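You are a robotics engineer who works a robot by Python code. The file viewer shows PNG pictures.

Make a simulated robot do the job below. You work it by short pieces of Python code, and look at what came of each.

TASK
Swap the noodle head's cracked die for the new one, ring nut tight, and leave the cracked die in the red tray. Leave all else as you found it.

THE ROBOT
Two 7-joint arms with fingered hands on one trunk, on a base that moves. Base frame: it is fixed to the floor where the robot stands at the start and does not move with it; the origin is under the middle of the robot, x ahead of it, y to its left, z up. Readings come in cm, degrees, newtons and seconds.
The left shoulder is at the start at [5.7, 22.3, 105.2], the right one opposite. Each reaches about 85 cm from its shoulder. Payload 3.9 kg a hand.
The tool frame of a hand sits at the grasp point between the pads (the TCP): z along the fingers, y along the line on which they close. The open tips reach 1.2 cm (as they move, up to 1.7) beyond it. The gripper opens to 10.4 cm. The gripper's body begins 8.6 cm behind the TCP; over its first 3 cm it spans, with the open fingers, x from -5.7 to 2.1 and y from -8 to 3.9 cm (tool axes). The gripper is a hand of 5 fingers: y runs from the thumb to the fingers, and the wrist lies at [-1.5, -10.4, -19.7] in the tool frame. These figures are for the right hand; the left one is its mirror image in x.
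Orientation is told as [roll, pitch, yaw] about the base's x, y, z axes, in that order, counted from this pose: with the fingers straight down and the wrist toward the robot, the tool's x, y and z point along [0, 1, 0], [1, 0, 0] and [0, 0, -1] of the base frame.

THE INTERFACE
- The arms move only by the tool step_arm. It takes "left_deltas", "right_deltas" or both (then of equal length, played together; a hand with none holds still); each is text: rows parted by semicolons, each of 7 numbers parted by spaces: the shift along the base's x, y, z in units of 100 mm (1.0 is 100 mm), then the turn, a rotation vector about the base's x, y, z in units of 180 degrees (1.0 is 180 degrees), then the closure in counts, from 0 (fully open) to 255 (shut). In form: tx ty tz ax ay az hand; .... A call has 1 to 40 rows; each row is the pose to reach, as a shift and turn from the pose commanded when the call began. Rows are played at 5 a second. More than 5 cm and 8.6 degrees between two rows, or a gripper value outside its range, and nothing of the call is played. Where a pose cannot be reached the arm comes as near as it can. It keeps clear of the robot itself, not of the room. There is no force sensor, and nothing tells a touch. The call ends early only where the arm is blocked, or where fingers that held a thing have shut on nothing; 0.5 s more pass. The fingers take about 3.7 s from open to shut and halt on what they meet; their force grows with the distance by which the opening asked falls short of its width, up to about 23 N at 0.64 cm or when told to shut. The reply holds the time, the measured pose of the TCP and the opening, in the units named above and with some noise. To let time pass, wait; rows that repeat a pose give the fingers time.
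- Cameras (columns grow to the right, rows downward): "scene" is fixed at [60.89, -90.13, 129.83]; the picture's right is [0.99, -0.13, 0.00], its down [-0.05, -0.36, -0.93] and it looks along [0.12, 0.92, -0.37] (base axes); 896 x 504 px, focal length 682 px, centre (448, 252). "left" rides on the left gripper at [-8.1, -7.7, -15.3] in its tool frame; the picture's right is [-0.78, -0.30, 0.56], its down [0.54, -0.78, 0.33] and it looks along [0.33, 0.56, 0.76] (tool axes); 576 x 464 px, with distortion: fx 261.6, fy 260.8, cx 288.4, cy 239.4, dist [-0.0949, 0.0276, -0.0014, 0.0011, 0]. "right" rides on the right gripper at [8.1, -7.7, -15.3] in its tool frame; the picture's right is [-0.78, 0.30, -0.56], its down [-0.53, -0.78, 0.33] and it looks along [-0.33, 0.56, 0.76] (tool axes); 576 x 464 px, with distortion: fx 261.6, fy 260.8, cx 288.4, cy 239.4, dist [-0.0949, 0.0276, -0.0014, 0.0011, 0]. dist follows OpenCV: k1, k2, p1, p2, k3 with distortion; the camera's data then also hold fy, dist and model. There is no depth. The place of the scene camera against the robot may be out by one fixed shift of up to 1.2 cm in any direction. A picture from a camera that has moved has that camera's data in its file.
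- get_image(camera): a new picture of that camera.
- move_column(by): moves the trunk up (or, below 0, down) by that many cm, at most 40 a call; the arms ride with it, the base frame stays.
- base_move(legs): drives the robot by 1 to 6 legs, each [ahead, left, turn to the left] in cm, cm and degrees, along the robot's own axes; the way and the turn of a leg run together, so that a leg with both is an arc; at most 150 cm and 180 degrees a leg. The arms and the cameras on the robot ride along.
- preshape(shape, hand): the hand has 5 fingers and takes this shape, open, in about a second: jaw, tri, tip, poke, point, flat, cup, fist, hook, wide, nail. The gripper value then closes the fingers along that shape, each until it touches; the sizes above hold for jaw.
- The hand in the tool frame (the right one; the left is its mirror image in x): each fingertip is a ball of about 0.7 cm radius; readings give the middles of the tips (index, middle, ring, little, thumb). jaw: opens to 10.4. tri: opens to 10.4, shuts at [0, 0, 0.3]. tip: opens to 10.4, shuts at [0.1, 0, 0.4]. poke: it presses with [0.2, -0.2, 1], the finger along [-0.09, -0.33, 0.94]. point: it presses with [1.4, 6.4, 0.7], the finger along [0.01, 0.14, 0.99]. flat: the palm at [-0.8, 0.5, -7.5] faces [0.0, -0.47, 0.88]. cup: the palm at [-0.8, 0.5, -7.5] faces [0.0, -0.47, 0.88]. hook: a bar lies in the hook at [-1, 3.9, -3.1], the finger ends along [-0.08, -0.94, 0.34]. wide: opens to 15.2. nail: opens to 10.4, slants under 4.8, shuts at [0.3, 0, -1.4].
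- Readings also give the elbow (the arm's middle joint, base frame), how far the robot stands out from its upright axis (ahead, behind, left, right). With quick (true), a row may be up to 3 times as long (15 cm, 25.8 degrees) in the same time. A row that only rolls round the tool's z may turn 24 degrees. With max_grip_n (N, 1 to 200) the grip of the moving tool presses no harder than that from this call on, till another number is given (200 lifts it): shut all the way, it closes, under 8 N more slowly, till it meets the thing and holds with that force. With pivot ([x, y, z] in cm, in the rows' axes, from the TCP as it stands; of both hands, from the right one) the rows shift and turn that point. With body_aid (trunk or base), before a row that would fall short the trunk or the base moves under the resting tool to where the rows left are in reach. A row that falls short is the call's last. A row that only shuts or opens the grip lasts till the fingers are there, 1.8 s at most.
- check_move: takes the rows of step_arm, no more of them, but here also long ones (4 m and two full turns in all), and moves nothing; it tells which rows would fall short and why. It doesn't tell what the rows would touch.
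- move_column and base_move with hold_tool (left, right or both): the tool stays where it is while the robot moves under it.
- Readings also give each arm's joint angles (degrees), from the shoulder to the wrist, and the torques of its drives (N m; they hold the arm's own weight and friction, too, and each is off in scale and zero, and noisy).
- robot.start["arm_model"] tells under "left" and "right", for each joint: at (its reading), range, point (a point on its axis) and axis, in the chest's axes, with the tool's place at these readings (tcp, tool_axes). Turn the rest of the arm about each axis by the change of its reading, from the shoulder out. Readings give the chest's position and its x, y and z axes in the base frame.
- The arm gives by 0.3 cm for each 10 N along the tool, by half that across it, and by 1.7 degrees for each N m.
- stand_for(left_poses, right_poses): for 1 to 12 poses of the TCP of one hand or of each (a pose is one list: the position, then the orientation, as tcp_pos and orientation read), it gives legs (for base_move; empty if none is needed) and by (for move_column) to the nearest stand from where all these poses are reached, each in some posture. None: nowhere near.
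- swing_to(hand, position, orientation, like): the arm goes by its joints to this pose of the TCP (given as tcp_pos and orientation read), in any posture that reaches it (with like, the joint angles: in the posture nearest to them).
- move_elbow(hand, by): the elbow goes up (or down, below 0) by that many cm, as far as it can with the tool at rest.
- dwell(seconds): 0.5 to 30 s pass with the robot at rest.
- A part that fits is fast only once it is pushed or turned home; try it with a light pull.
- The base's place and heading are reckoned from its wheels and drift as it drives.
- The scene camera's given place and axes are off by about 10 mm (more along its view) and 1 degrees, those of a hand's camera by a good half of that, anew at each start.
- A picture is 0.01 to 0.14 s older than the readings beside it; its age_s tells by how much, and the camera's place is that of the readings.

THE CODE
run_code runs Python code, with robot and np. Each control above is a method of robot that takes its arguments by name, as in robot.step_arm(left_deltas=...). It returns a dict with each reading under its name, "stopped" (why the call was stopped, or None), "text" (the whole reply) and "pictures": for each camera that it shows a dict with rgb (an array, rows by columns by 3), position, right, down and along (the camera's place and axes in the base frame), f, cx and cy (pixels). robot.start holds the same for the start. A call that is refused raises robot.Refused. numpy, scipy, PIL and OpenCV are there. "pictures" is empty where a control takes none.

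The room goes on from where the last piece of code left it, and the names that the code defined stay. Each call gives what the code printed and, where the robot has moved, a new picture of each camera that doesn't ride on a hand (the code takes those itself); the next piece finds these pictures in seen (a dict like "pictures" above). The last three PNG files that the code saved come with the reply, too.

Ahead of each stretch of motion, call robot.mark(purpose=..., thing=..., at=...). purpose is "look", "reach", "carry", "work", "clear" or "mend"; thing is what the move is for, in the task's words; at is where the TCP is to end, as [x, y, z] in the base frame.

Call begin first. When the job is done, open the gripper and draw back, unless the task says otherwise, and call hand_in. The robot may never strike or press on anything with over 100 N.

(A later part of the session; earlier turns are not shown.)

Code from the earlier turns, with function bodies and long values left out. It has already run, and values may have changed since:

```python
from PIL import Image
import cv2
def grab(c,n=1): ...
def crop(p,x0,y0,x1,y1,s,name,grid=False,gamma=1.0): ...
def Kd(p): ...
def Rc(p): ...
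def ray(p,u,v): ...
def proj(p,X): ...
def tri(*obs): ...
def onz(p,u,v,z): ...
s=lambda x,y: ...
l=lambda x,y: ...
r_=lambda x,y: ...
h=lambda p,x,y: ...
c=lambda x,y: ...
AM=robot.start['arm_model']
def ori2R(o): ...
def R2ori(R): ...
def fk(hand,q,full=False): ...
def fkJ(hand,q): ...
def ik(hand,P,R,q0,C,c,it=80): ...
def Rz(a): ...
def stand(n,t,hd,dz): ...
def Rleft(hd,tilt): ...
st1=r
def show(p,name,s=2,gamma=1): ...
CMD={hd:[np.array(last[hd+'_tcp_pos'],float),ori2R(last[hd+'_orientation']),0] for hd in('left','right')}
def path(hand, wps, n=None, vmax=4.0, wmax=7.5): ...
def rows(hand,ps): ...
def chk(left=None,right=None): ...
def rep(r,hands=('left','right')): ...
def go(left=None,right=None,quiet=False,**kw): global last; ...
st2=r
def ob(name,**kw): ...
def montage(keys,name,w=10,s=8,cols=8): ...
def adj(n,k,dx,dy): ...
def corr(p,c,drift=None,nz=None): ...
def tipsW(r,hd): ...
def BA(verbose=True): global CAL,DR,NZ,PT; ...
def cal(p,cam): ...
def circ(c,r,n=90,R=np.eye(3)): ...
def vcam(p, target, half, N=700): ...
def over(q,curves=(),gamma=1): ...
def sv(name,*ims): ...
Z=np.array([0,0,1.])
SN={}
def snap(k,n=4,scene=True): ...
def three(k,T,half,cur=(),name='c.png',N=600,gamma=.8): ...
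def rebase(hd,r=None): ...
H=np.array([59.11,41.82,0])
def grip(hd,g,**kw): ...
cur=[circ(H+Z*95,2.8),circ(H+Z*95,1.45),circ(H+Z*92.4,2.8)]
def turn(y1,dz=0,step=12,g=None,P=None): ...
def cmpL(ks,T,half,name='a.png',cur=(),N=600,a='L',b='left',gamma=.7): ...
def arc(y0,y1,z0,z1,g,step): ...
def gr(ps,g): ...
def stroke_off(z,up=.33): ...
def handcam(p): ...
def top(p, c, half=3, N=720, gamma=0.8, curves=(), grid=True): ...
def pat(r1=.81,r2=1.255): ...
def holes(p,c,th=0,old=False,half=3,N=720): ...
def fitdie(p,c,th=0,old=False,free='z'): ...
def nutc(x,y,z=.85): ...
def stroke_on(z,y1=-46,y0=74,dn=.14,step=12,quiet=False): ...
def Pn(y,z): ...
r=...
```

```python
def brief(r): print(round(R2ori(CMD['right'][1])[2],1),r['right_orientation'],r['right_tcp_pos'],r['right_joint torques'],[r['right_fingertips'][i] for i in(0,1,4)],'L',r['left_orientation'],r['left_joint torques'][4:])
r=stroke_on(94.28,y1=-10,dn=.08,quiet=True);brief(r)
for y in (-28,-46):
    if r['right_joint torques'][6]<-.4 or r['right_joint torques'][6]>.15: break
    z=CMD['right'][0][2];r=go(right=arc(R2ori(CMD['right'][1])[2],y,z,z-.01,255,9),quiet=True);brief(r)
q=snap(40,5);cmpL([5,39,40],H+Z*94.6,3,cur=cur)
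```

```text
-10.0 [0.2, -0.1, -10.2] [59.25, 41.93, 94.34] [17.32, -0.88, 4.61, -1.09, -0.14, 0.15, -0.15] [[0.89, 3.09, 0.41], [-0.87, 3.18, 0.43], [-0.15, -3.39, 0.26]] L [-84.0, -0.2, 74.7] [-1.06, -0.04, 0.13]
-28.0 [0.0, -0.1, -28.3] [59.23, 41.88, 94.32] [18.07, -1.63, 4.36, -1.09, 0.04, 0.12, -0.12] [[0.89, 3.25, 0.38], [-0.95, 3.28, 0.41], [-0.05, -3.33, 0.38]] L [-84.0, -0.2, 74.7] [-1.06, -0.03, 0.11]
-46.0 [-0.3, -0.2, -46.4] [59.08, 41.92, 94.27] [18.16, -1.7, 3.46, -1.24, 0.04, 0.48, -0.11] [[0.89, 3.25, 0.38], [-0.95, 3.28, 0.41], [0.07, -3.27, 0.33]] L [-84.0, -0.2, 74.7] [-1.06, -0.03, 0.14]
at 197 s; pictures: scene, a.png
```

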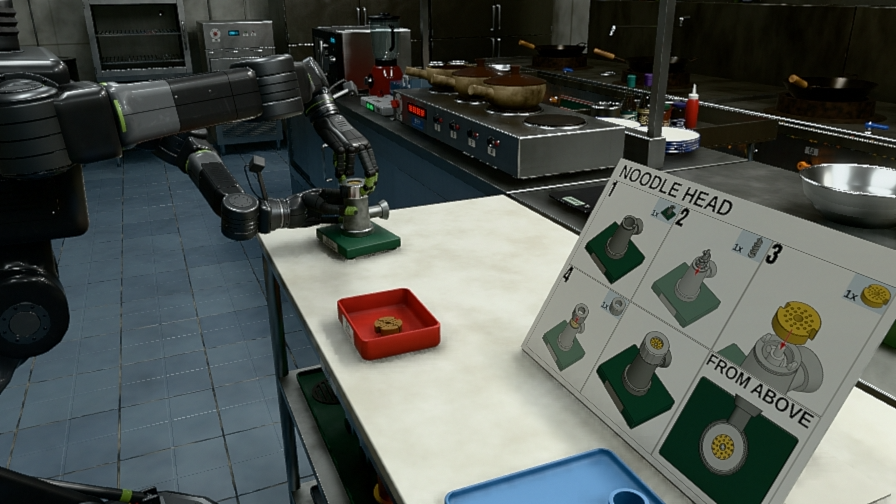

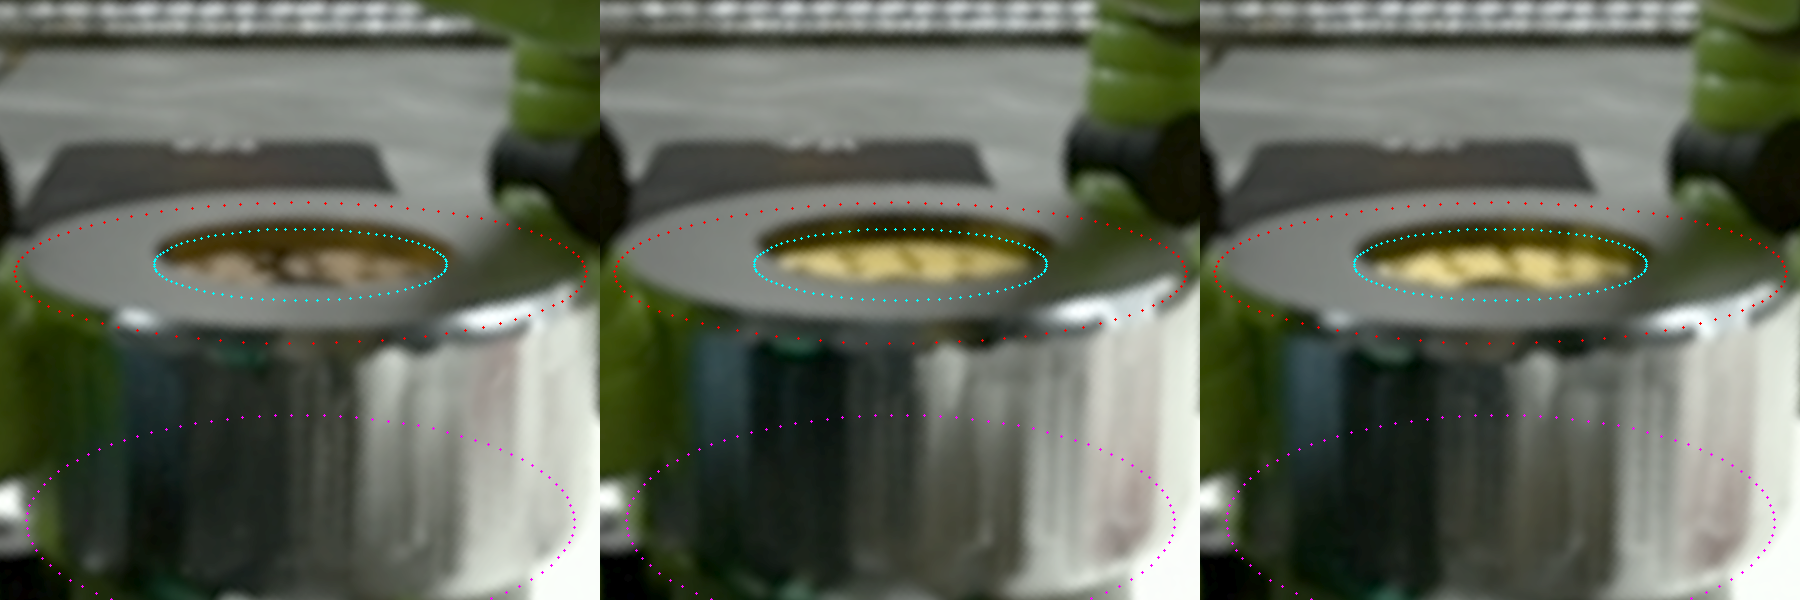

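```python
ps=gr([CMD['right']],72)+arc(-46,50,CMD['right'][0][2],94.2,72,16);ps+=gr(ps,72)+gr(ps,255)
r=go(right=ps,quiet=True);brief(r);q=snap(41,4);t0=r['right_joint torques'][6];kk=41
for y in (40,30,20,10):
    z=CMD['right'][0][2];r=go(right=arc(R2ori(CMD['right'][1])[2],y,z,z-.01,255,5),quiet=True);brief(r);kk+=1;snap(kk,3)
    if abs(r['right_joint torques'][6]-t0)>.2 or r['right_orientation'][2]-y>.8: break
ks=list(range(41,kk+1))
sv('c.png',*[top(handcam(SN[k]['R']),[0,0,.85],5,1800//max(3,len(ks)),curves=nutc(.1,-.3)) for k in ks])
cmpL([5,40,kk],H+Z*94.6,3,cur=cur)
```

```text
50.0 [0.0, 0.1, 49.7] [59.23, 41.95, 94.1] [18.33, -0.78, 5.65, -1.91, -0.59, -0.73, -0.14] [[0.89, 3.25, 0.38], [-0.99, 3.14, 0.36], [0.0, -3.4, 0.29]] L [-84.0, -0.3, 74.8] [-1.11, -0.1, 0.15]
40.0 [0.1, 0.3, 39.9] [59.2, 41.96, 94.11] [19.51, 0.43, 5.78, -0.81, -0.51, -0.4, -0.03] [[0.89, 3.25, 0.38], [-0.99, 3.14, 0.36], [-0.13, -3.33, 0.32]] L [-84.0, -0.2, 74.8] [-1.11, -0.1, 0.14]
30.0 [0.2, 0.2, 30.1] [59.19, 41.97, 94.11] [19.25, 0.09, 5.4, -1.42, -0.43, 0.17, -0.05] [[0.89, 3.25, 0.38], [-0.82, 3.33, 0.36], [-0.13, -3.33, 0.32]] L [-84.0, -0.2, 74.7] [-1.04, -0.01, 0.15]
20.0 [0.4, 0.0, 20.2] [59.2, 41.98, 94.1] [19.29, 0.03, 5.05, -1.25, -0.28, 0.4, -0.02] [[0.89, 3.25, 0.38], [-0.82, 3.33, 0.36], [-0.22, -3.44, 0.24]] L [-84.0, -0.2, 74.7] [-1.02, -0.03, 0.15]
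10.0 [0.4, 0.1, 11.0] [59.08, 42.17, 94.24] [18.69, 1.34, 4.78, -2.18, -0.32, 0.92, 0.07] [[1.01, 3.1, 0.34], [-0.82, 3.36, 0.41], [-0.15, -3.3, 0.35]] L [-84.0, -0.3, 74.7] [-0.9, 0.11, 0.18]
at 205 s; pictures: scene, c.png, a.png
```

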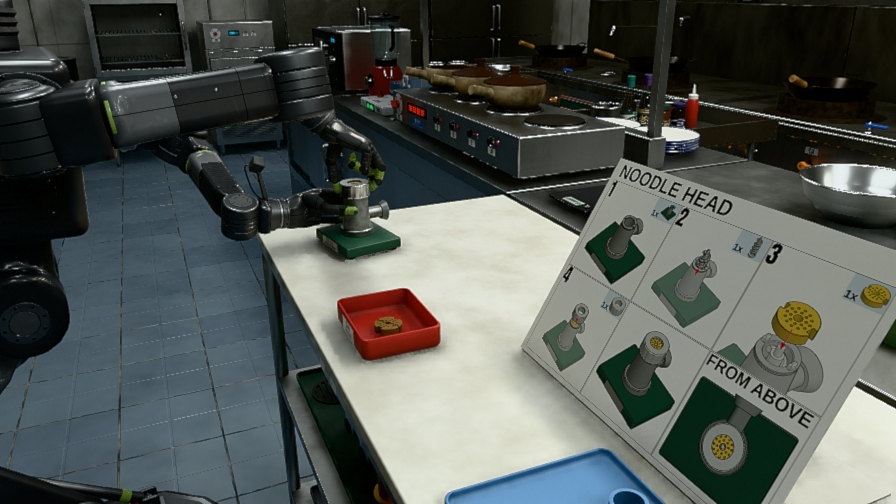

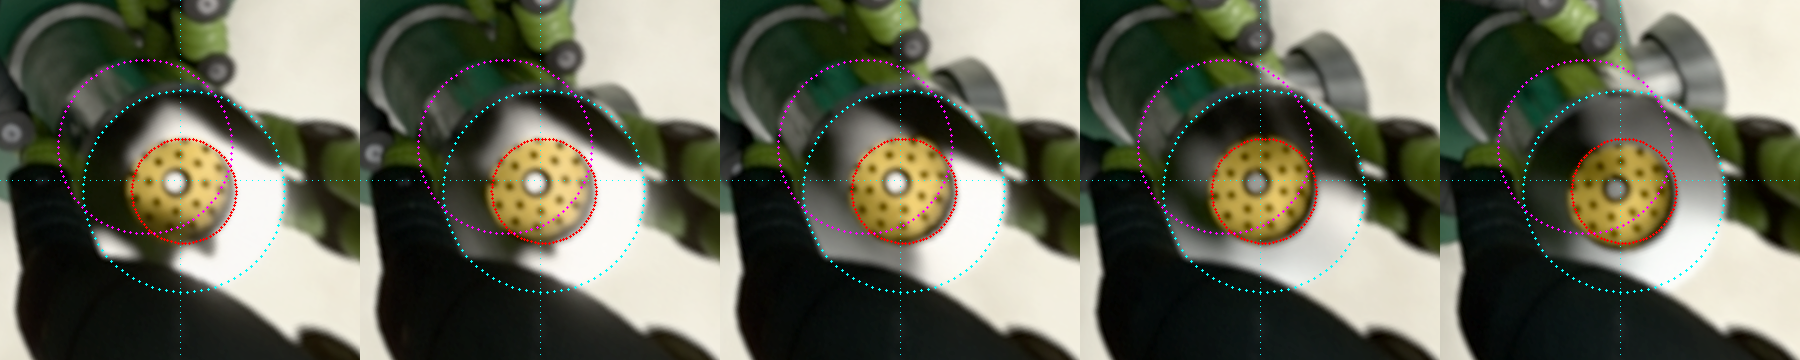

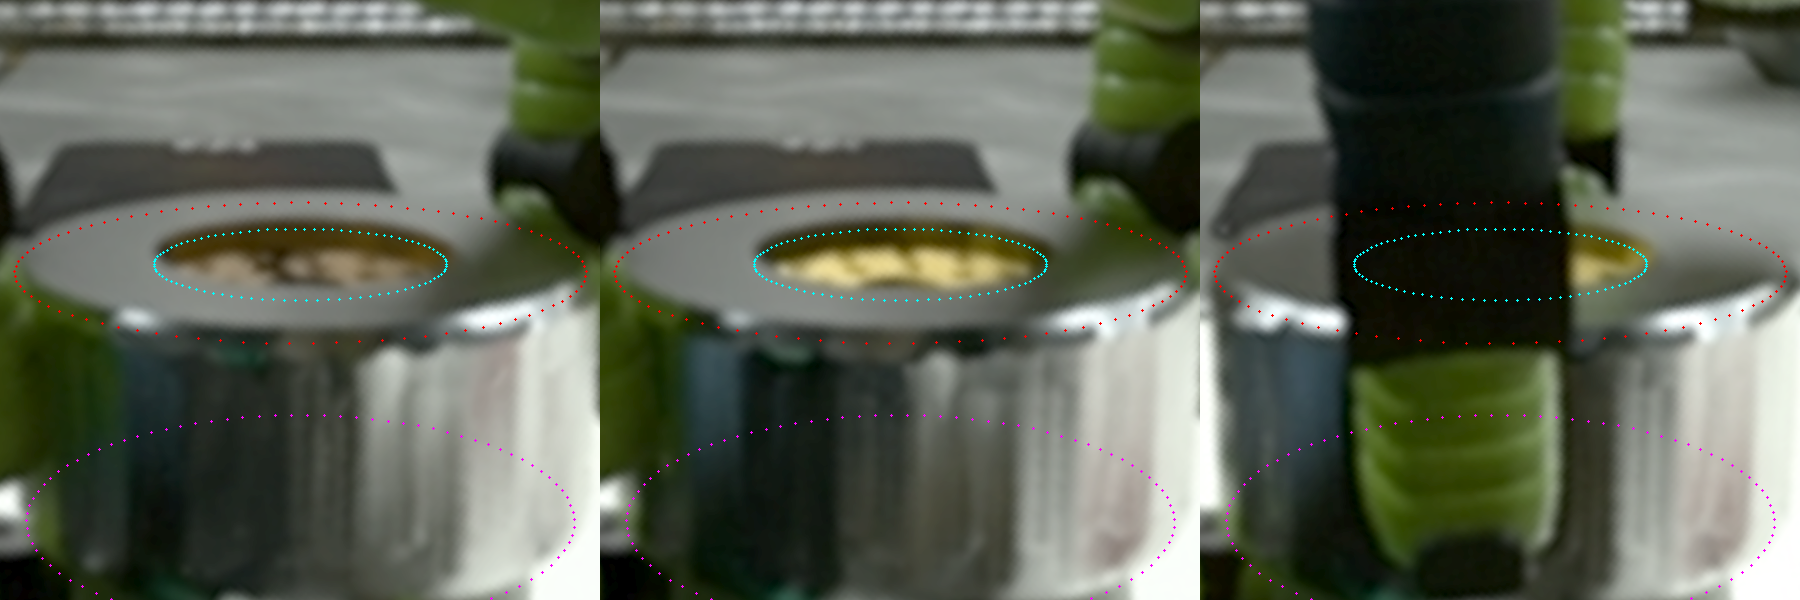

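```python
def unwrap(k,a0=125,a1=260,z0=92.2,z1=95.5,r=2.9,s=10,ref=5):
    p=dict(SN[ref]['L']);p['rgb']=SN[k]['L']['rgb'];p=cal(p,'left')
    a=np.radians(np.arange(a0,a1,1/s));z=np.linspace(z1,z0,190);A,ZZ=np.meshgrid(a,z)
    X=np.c_[H[0]+.05+r*np.cos(A.ravel()),H[1]-.07+r*np.sin(A.ravel()),ZZ.ravel()]
    m=proj(p,X).astype(np.float32).reshape(*A.shape,2);im=cv2.remap(p['rgb'],m[...,0],m[...,1],cv2.INTER_CUBIC)
    im=(255*(im/255.)**.65).astype(np.uint8);im[:6,::10*s]=(255,0,0);cv2.putText(im,str(k),(5,100),0,.8,(255,255,0),2);return im
Image.fromarray(np.vstack([unwrap(k) for k in(5,40,41,42,43,44,45)])).save('a.png')
```

```text
at 205 s; pictures: a.png
```

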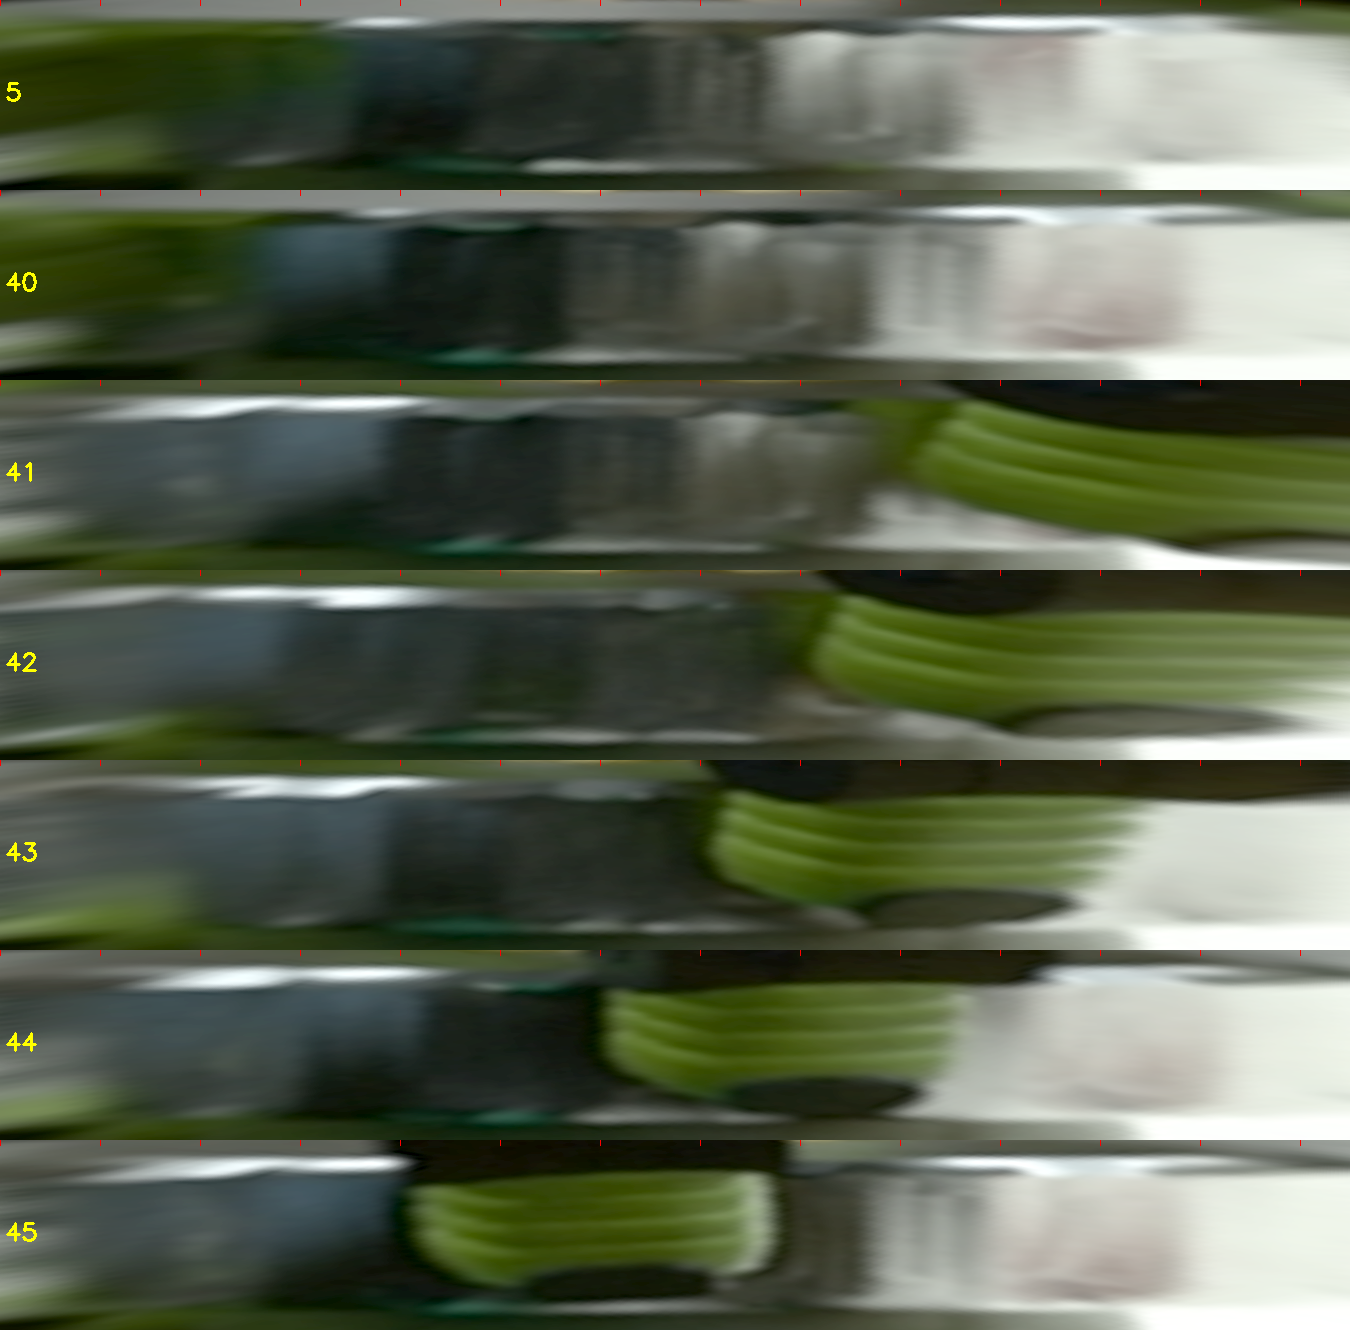

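```python
z=CMD['right'][0][2];r=go(right=arc(10,2,z,z,255,4),quiet=True);brief(r);q=snap(46,4)
Image.fromarray(np.vstack([unwrap(k) for k in(5,44,45,46)])).save('a.png')
sv('c.png',*[top(handcam(SN[k]['R']),[0,0,.85],5,600,curves=nutc(.1,-.3)) for k in (44,45,46)])
```

```text
2.0 [0.4, 0.0, 3.1] [59.15, 42.19, 94.24] [18.62, 0.86, 4.36, -1.41, 0.18, 1.54, -0.01] [[1.01, 3.1, 0.34], [-0.82, 3.41, 0.36], [-0.15, -3.3, 0.35]] L [-84.0, -0.3, 74.7] [-0.83, 0.15, 0.18]
at 206 s; pictures: scene, a.png, c.png
```

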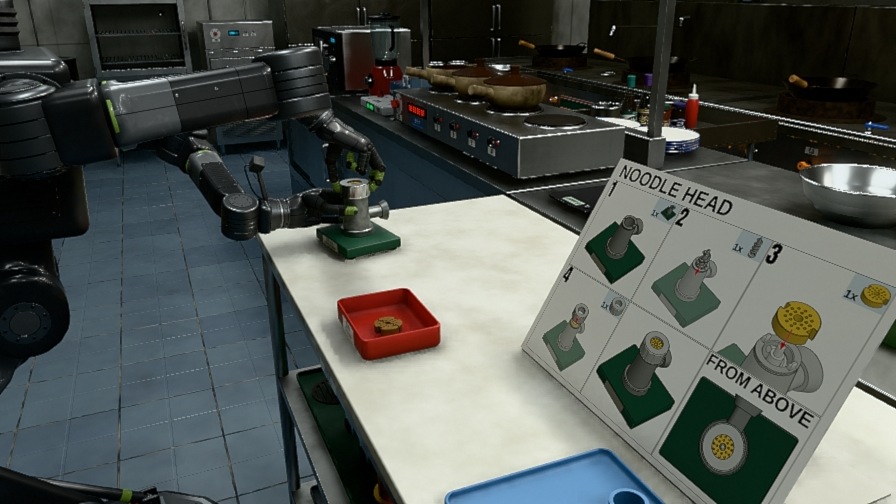

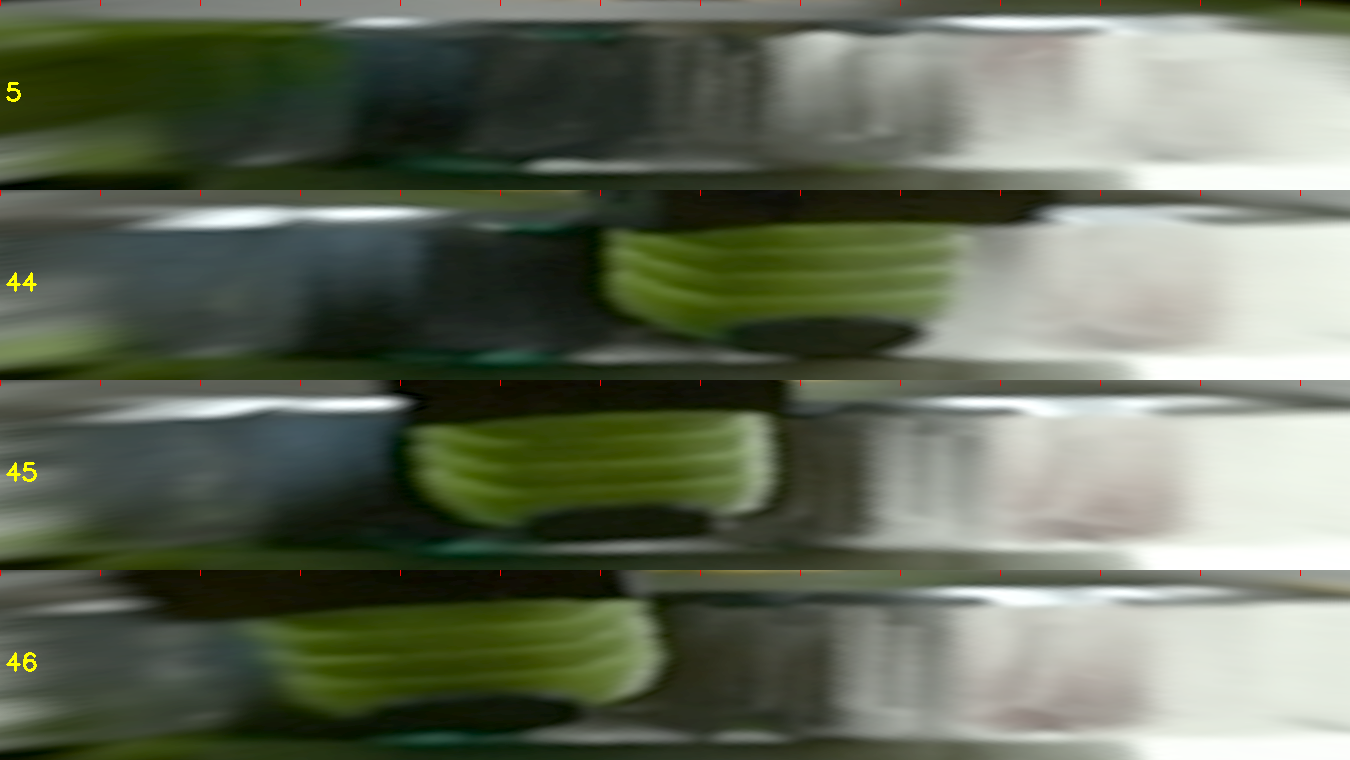

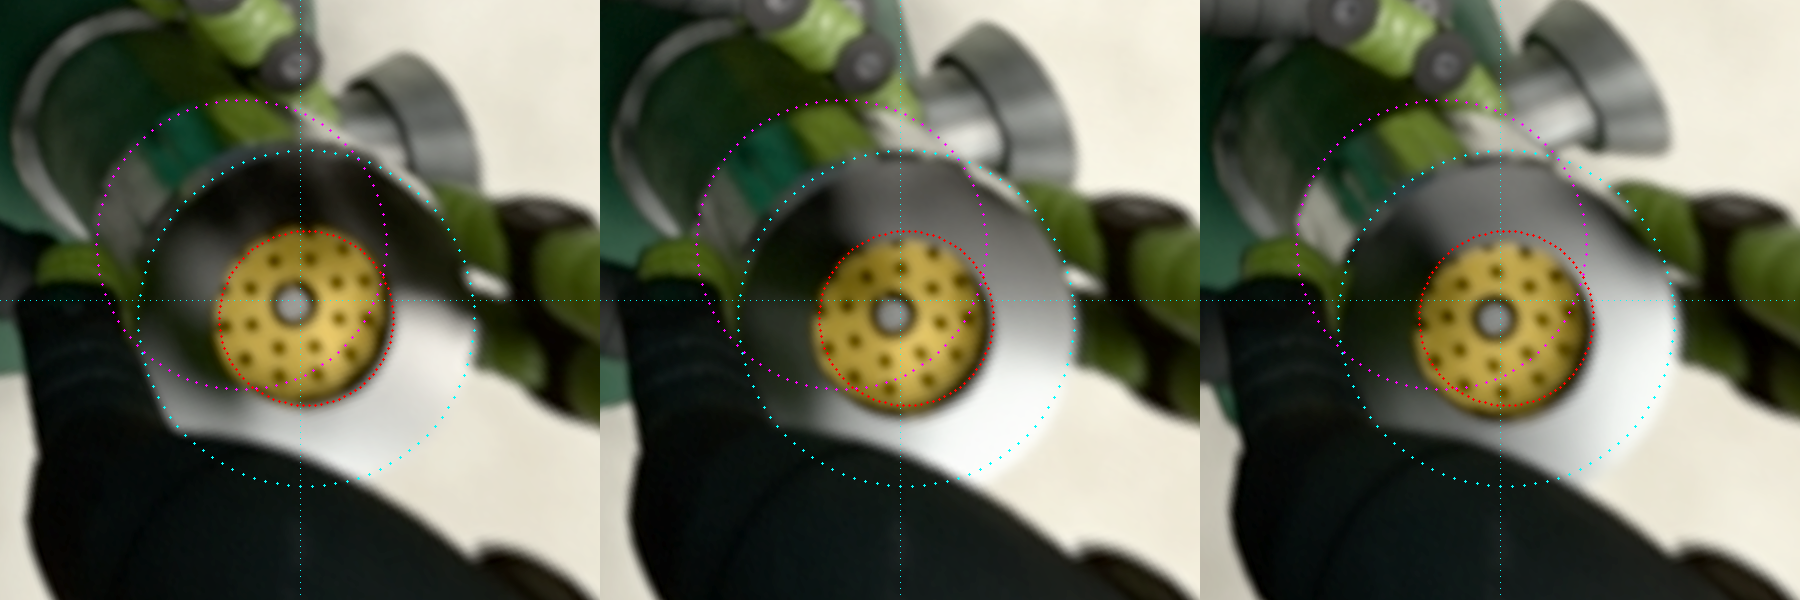

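```python
z=CMD['right'][0][2];r=go(right=arc(2,-14,z,z,255,4),quiet=True);brief(r);q=snap(47,4)
Image.fromarray(np.vstack([unwrap(k) for k in(5,45,46,47)])).save('a.png')
sv('c.png',*[top(handcam(SN[k]['R']),[0,0,.85],5,600,curves=nutc(.1,-.3)) for k in (45,46,47)])
# gravity model from free-air readings, then wrench estimates
def greg(r):
    C=np.array(r['chest axes']).T;g=C.T@np.array([0,0,1.]);m=AM['right'];q=r['right_joint angles'];R=np.eye(3);t=np.zeros(3);pts=[];ax=[];Rs=[]
    for i in range(7):
        a=np.array(m['axis'][i]);p=np.array(m['point'][i]);pts.append((R@p+t)/100);ax.append(R@a)
        Ri=cv2.Rodrigues(a*np.radians(q[i]-m['at'][i]))[0];t=t+R@(p-Ri@p);R=R@Ri;Rs.append(R)
    P=(R@np.array(m['tcp'])+t)/100;T=R@np.array(m['tool_axes']).T
    cols=[[ax[j]@np.cross(X-pts[j],g) if j<=n else 0 for j in range(7)] for n,X in((2,pts[3]),(4,pts[5]),(5,pts[6]),(6,P),(6,P+.1*T[:,0]),(6,P+.1*T[:,1]))]
    J=np.r_[C@np.cross(ax,P-np.array(pts)).T,C@np.array(ax).T]
    return np.c_[np.array(cols).T,np.eye(7)],J
W=1/np.array([.6,.6,.35,.35,.12,.12,.04])
fr=[st1,st2]+[SN[k]['r'] for k in(3,4,20,21,23,26,28,29,32)]
A=np.vstack([greg(r)[0]*W[:,None] for r in fr]+[np.c_[np.zeros((7,6)),np.diag(W)]]);b=np.concatenate([np.array(r['right_joint torques'])*W for r in fr]+[np.zeros(7)])
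th=np.linalg.lstsq(A,b,rcond=None)[0];print(th,np.std(A@th-b))
def wrench(r):
    G,J=greg(r);e=(np.array(r['right_joint torques'])-G@th)*W
    return np.linalg.lstsq(np.r_[J.T*W[:,None],np.diag([.1,.1,.1,4,4,.7])],np.r_[e,np.zeros(6)],rcond=None)[0]
for k in(5,6,7,36,38,39,40,41,42,43,44,45,46,47): print(k,np.round(wrench(SN[k]['r']),2))
```

```text
-14.0 [0.3, 0.0, -12.8] [59.31, 42.2, 94.28] [17.48, 0.53, 4.06, -1.12, 0.48, 1.64, 0.04] [[1.01, 3.1, 0.34], [-1.01, 3.39, 0.36], [0.63, -3.08, 0.23]] L [-84.1, -0.2, 74.7] [-0.75, 0.26, 0.1]
[   31.236  4650.663 -5978.753   967.211  -204.109   582.243     0.478    -0.104    -1.141    -0.983    -0.087    -0.024    -0.014] 0.8422696693063179
5 [ 1.58 -0.27  0.28  0.02  0.05  0.05]
6 [2.73 3.23 1.1  0.05 0.1  0.13]
7 [-0.07  3.86  1.31  0.14 -0.   -0.02]
36 [-2.46  1.25  0.33 -0.07 -0.09 -0.06]
38 [-2.69  1.46  0.34 -0.11 -0.07 -0.15]
39 [-2.97  1.33 -2.6  -0.08 -0.06 -0.11]
40 [-3.24  0.64 -0.43 -0.13 -0.08 -0.17]
41 [ 0.48  1.33 -0.71 -0.09  0.09  0.06]
42 [-2.08 -2.1   1.91  0.15 -0.06 -0.08]
43 [-1.98 -2.57  1.89 -0.08 -0.   -0.21]
44 [-2.81 -2.99  1.85 -0.07 -0.01 -0.28]
45 [-1.36 -3.83  1.65 -0.07  0.12 -0.44]
46 [-4.35 -6.27  2.43 -0.13  0.01 -0.54]
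47 [-5.47 -5.66  0.99 -0.08 -0.01 -0.59]
at 208 s; pictures: scene, a.png, c.png
```

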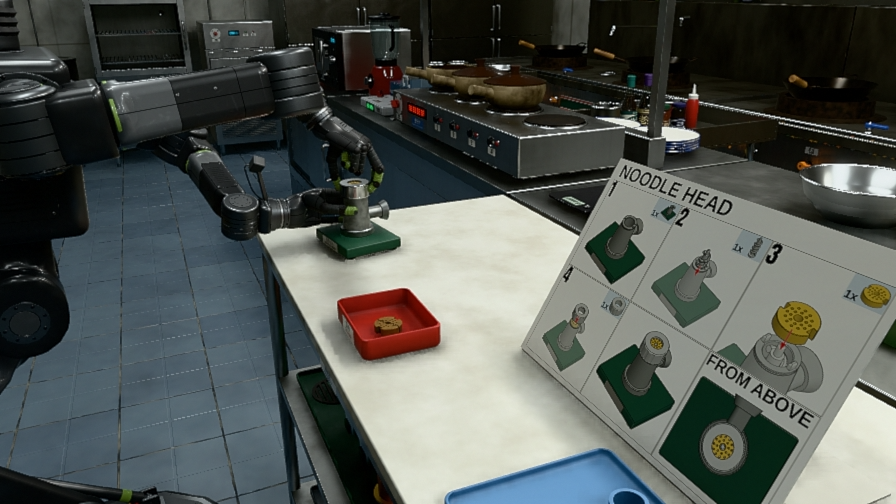

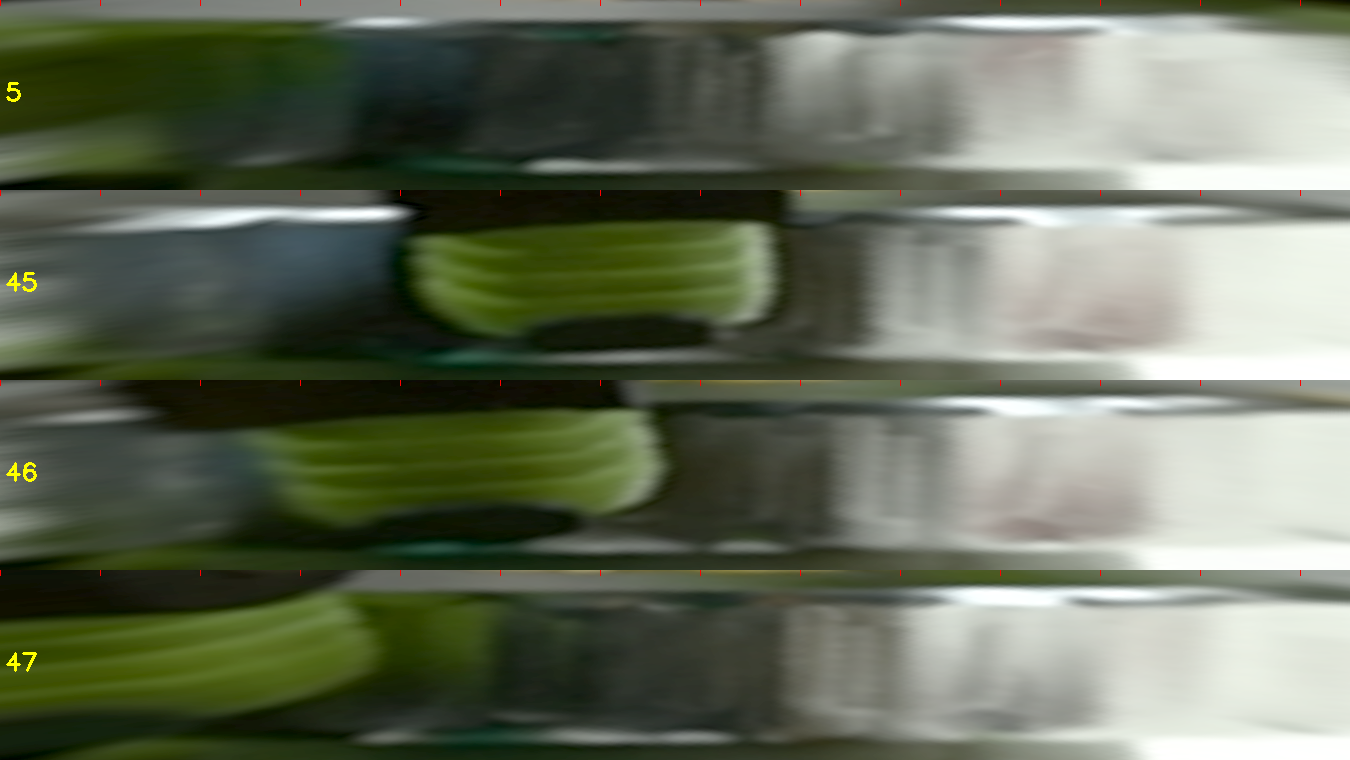

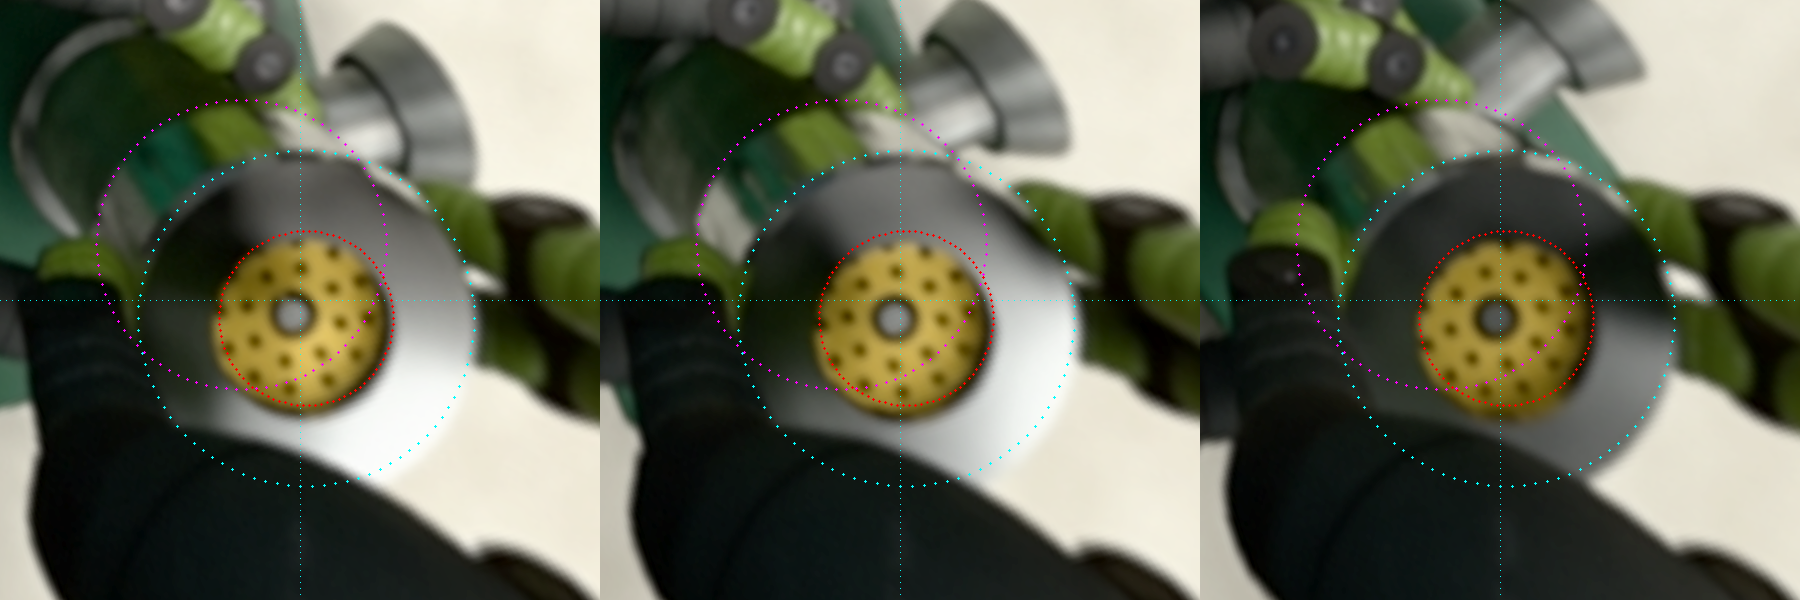

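```python
Image.fromarray(np.vstack([unwrap(k) for k in(4,5,6,7,8,39,47)])).save('a.png')
def prof(k,a0,a1,r=2.9):
    p=dict(SN[5]['L']);p['rgb']=SN[k]['L']['rgb'];return vcam(cal(p,'left'),H+Z*93.5,4,600)['rgb']
sv('b.png',*[cv2.resize(prof(k,0,0)[100:500,250:560],None,fx=2,fy=2,interpolation=cv2.INTER_CUBIC) for k in(5,40,47)])
for k in (4,5,6,7,8,9,38,39,40,41,47):
    im=prof(k,0,0).astype(float)
    def edge(y0,y1,x0,x1,ch,sg):
        g=im[y0:y1,x0:x1,ch].mean(1);d=np.clip(sg*np.gradient(g),0,None);d=np.clip(d-d.max()*.5,0,None);return y0+(d*np.arange(len(d))).sum()/d.sum()
    print(k,'hole far edge %.2f'%edge(135,180,300,340,2,-1),'nut far edge %.2f'%edge(110,150,290,340,1,1),'scale top %.2f'%edge(85,110,290,340,1,-1),'thumb L %.2f'%edge(490,530,490,520,2,-1))
```

```text
4 hole far edge 157.78 nut far edge 136.22 scale top 96.80 thumb L 507.75
5 hole far edge 157.64 nut far edge 135.95 scale top 97.01 thumb L 507.66
6 hole far edge 147.82 nut far edge 118.21 scale top 86.04 thumb L 506.83
7 hole far edge 152.92 nut far edge 131.73 scale top 96.63 thumb L 506.51
8 hole far edge 148.09 nut far edge 127.63 scale top 96.27 thumb L 508.24
9 hole far edge 144.08 nut far edge 123.66 scale top 97.04 thumb L 507.59
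38 hole far edge 139.46 nut far edge 119.08 scale top 96.73 thumb L 508.52
39 hole far edge 152.33 nut far edge 130.60 scale top 95.92 thumb L 506.37
40 hole far edge 157.16 nut far edge 135.38 scale top 96.12 thumb L 506.47
41 hole far edge 156.37 nut far edge 135.20 scale top 95.90 thumb L 505.68
47 hole far edge 157.03 nut far edge 116.41 scale top 85.99 thumb L 505.25
at 208 s; pictures: a.png, b.png
```

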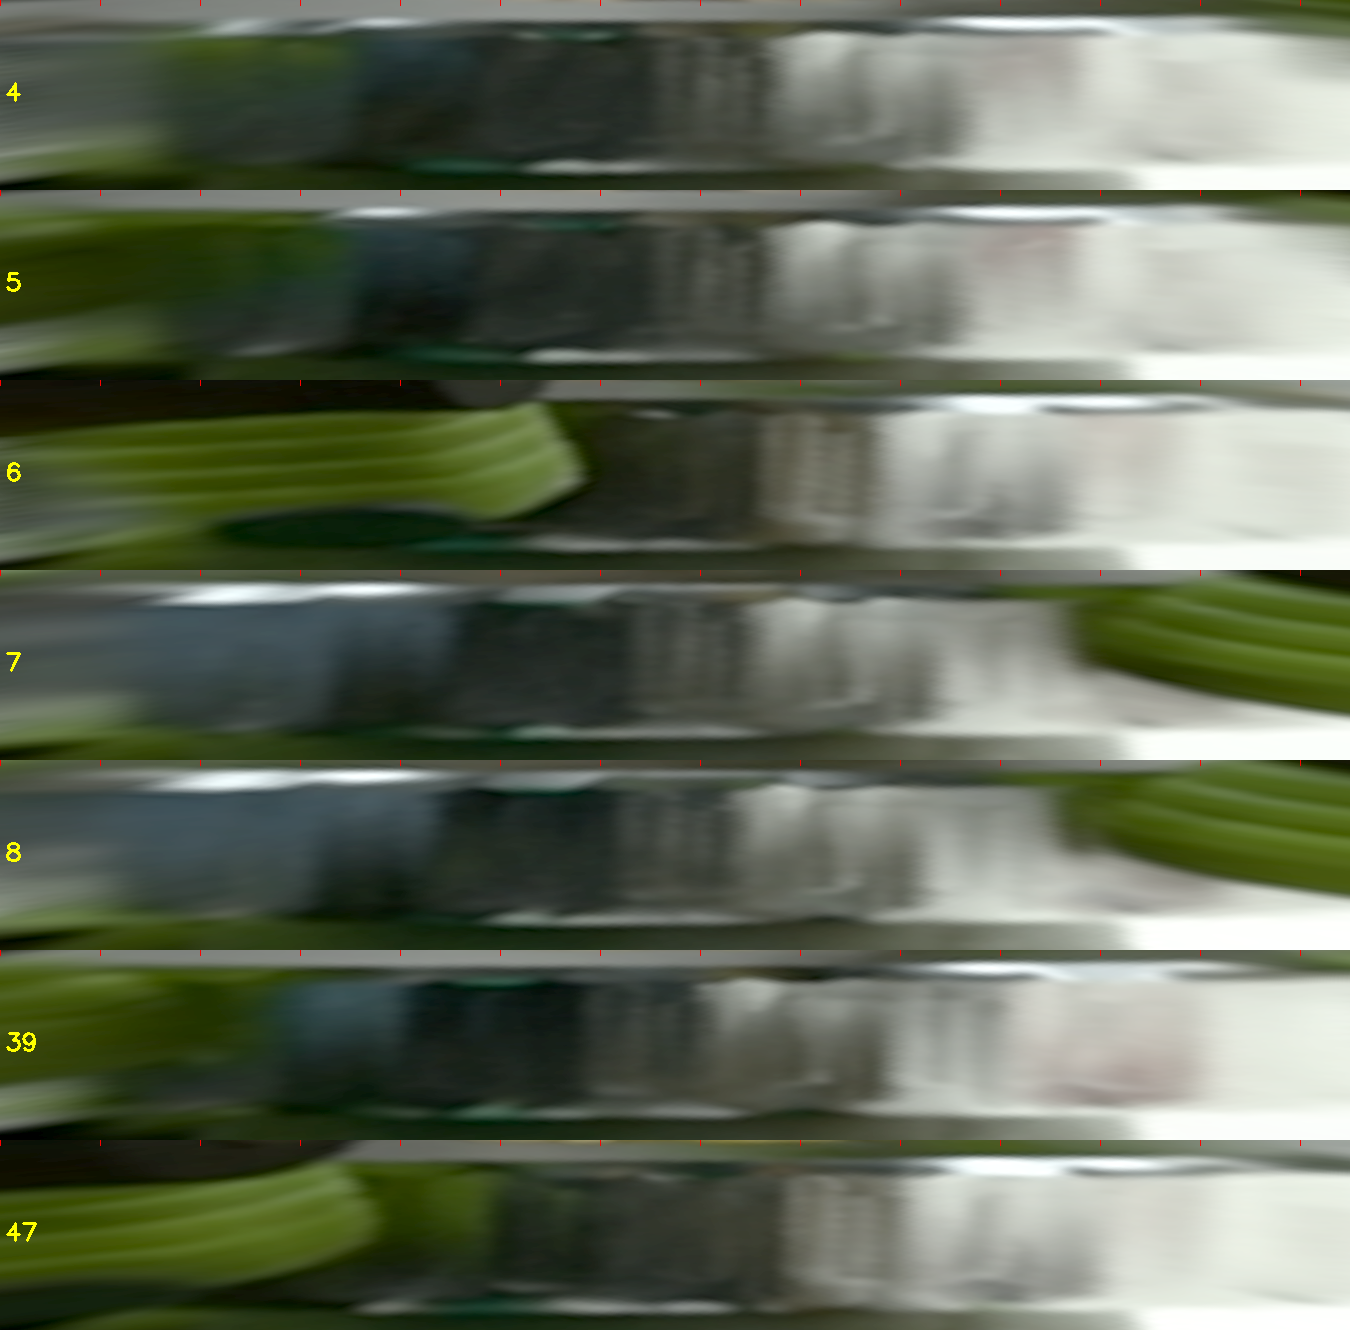

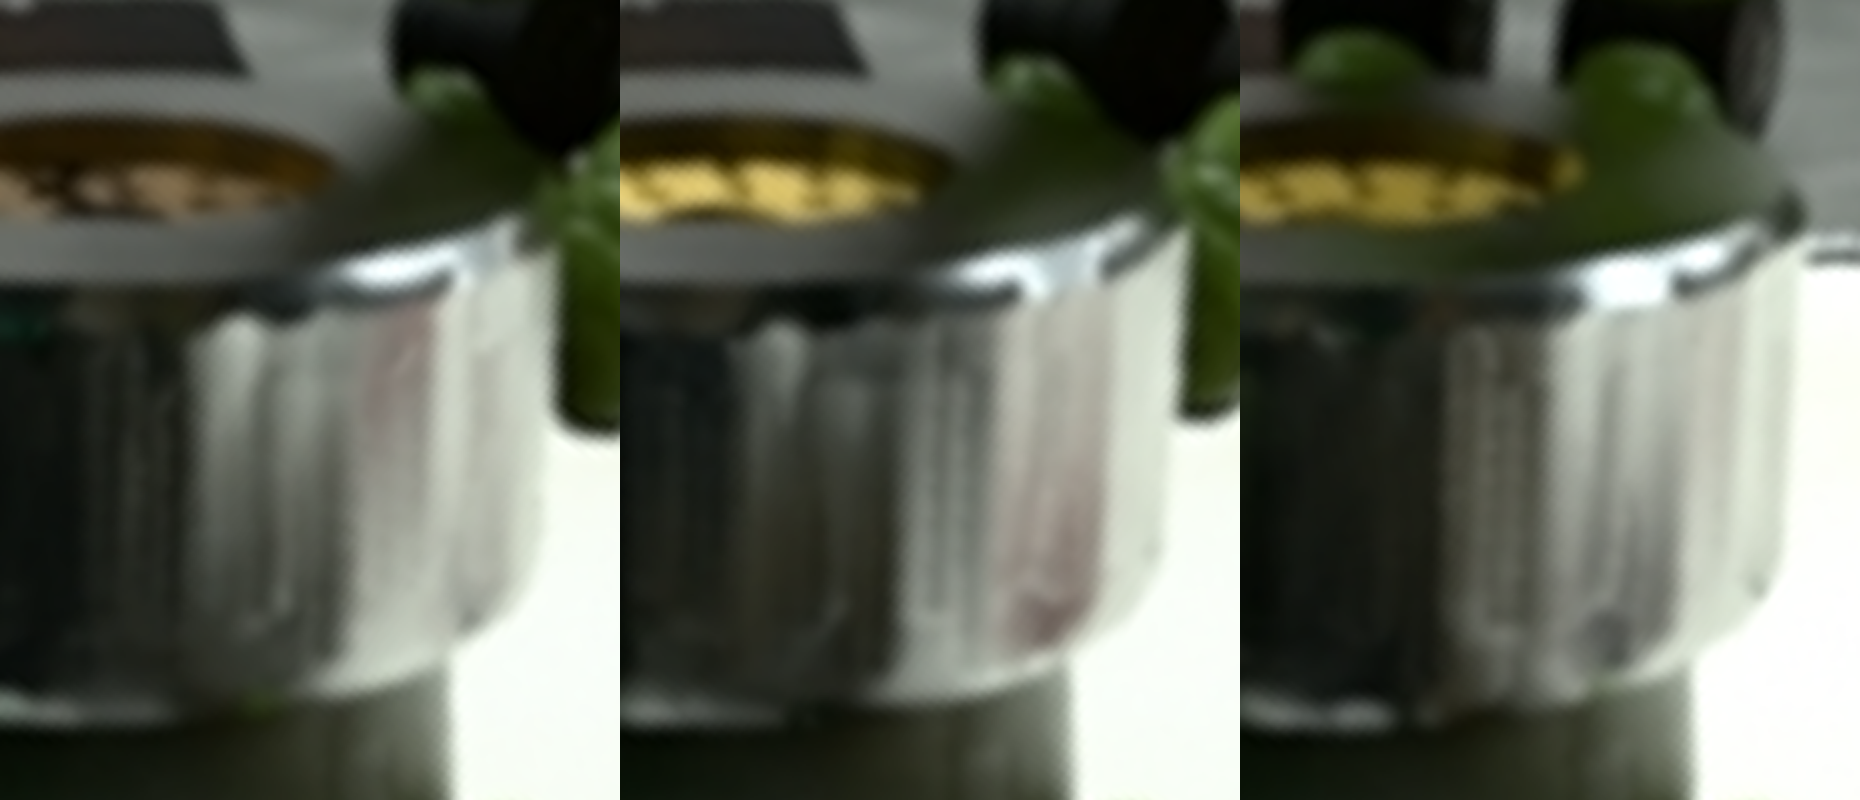

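```python
robot.mark(purpose='clear',thing='ring nut',at=[55,28,110])
p0,R0c,_=CMD['right']
ps=[(p0,R0c,55)];CMD['right'][2]=55
ps+=path('right',[(p0+Z*5,R0c,45),([58,38,106],ori2R([0,0,0]),15),([55,28,110],ori2R([0,0,15]),0)],vmax=3)
r=go(right=ps);q=snap(48,5)
Image.fromarray(np.vstack([unwrap(k) for k in(4,47,48)])).save('a.png')
cmpL([4,48],H+Z*93.5,4,'b.png',cur=cur,N=800);show(q['R'],'c.png')
```

```text
t 211.9 stopped None
right [54.97, 28.11, 110.03] [0.1, 0.2, 15.0] gap 10.21 | cmd [ 55.  28. 110.] [ 0.  0. 15.] 0
   q [115.2, 33.8, -86.6, 112.6, -104.3, 95.6, -94.0] tau [14.3, -1.5, 4.55, -3.6, -0.89, -0.25, -0.1] elbow [51.2, -5.57, 125.53]
   tips [[0.85, 5.88, 0.29], [-0.89, 5.82, 0.45], [-2.48, -0.67, -5.59], [-3.74, -0.86, -6.26], [-0.03, -5.93, 0.17]]
at 212 s; pictures: scene, a.png, b.png, c.png
```

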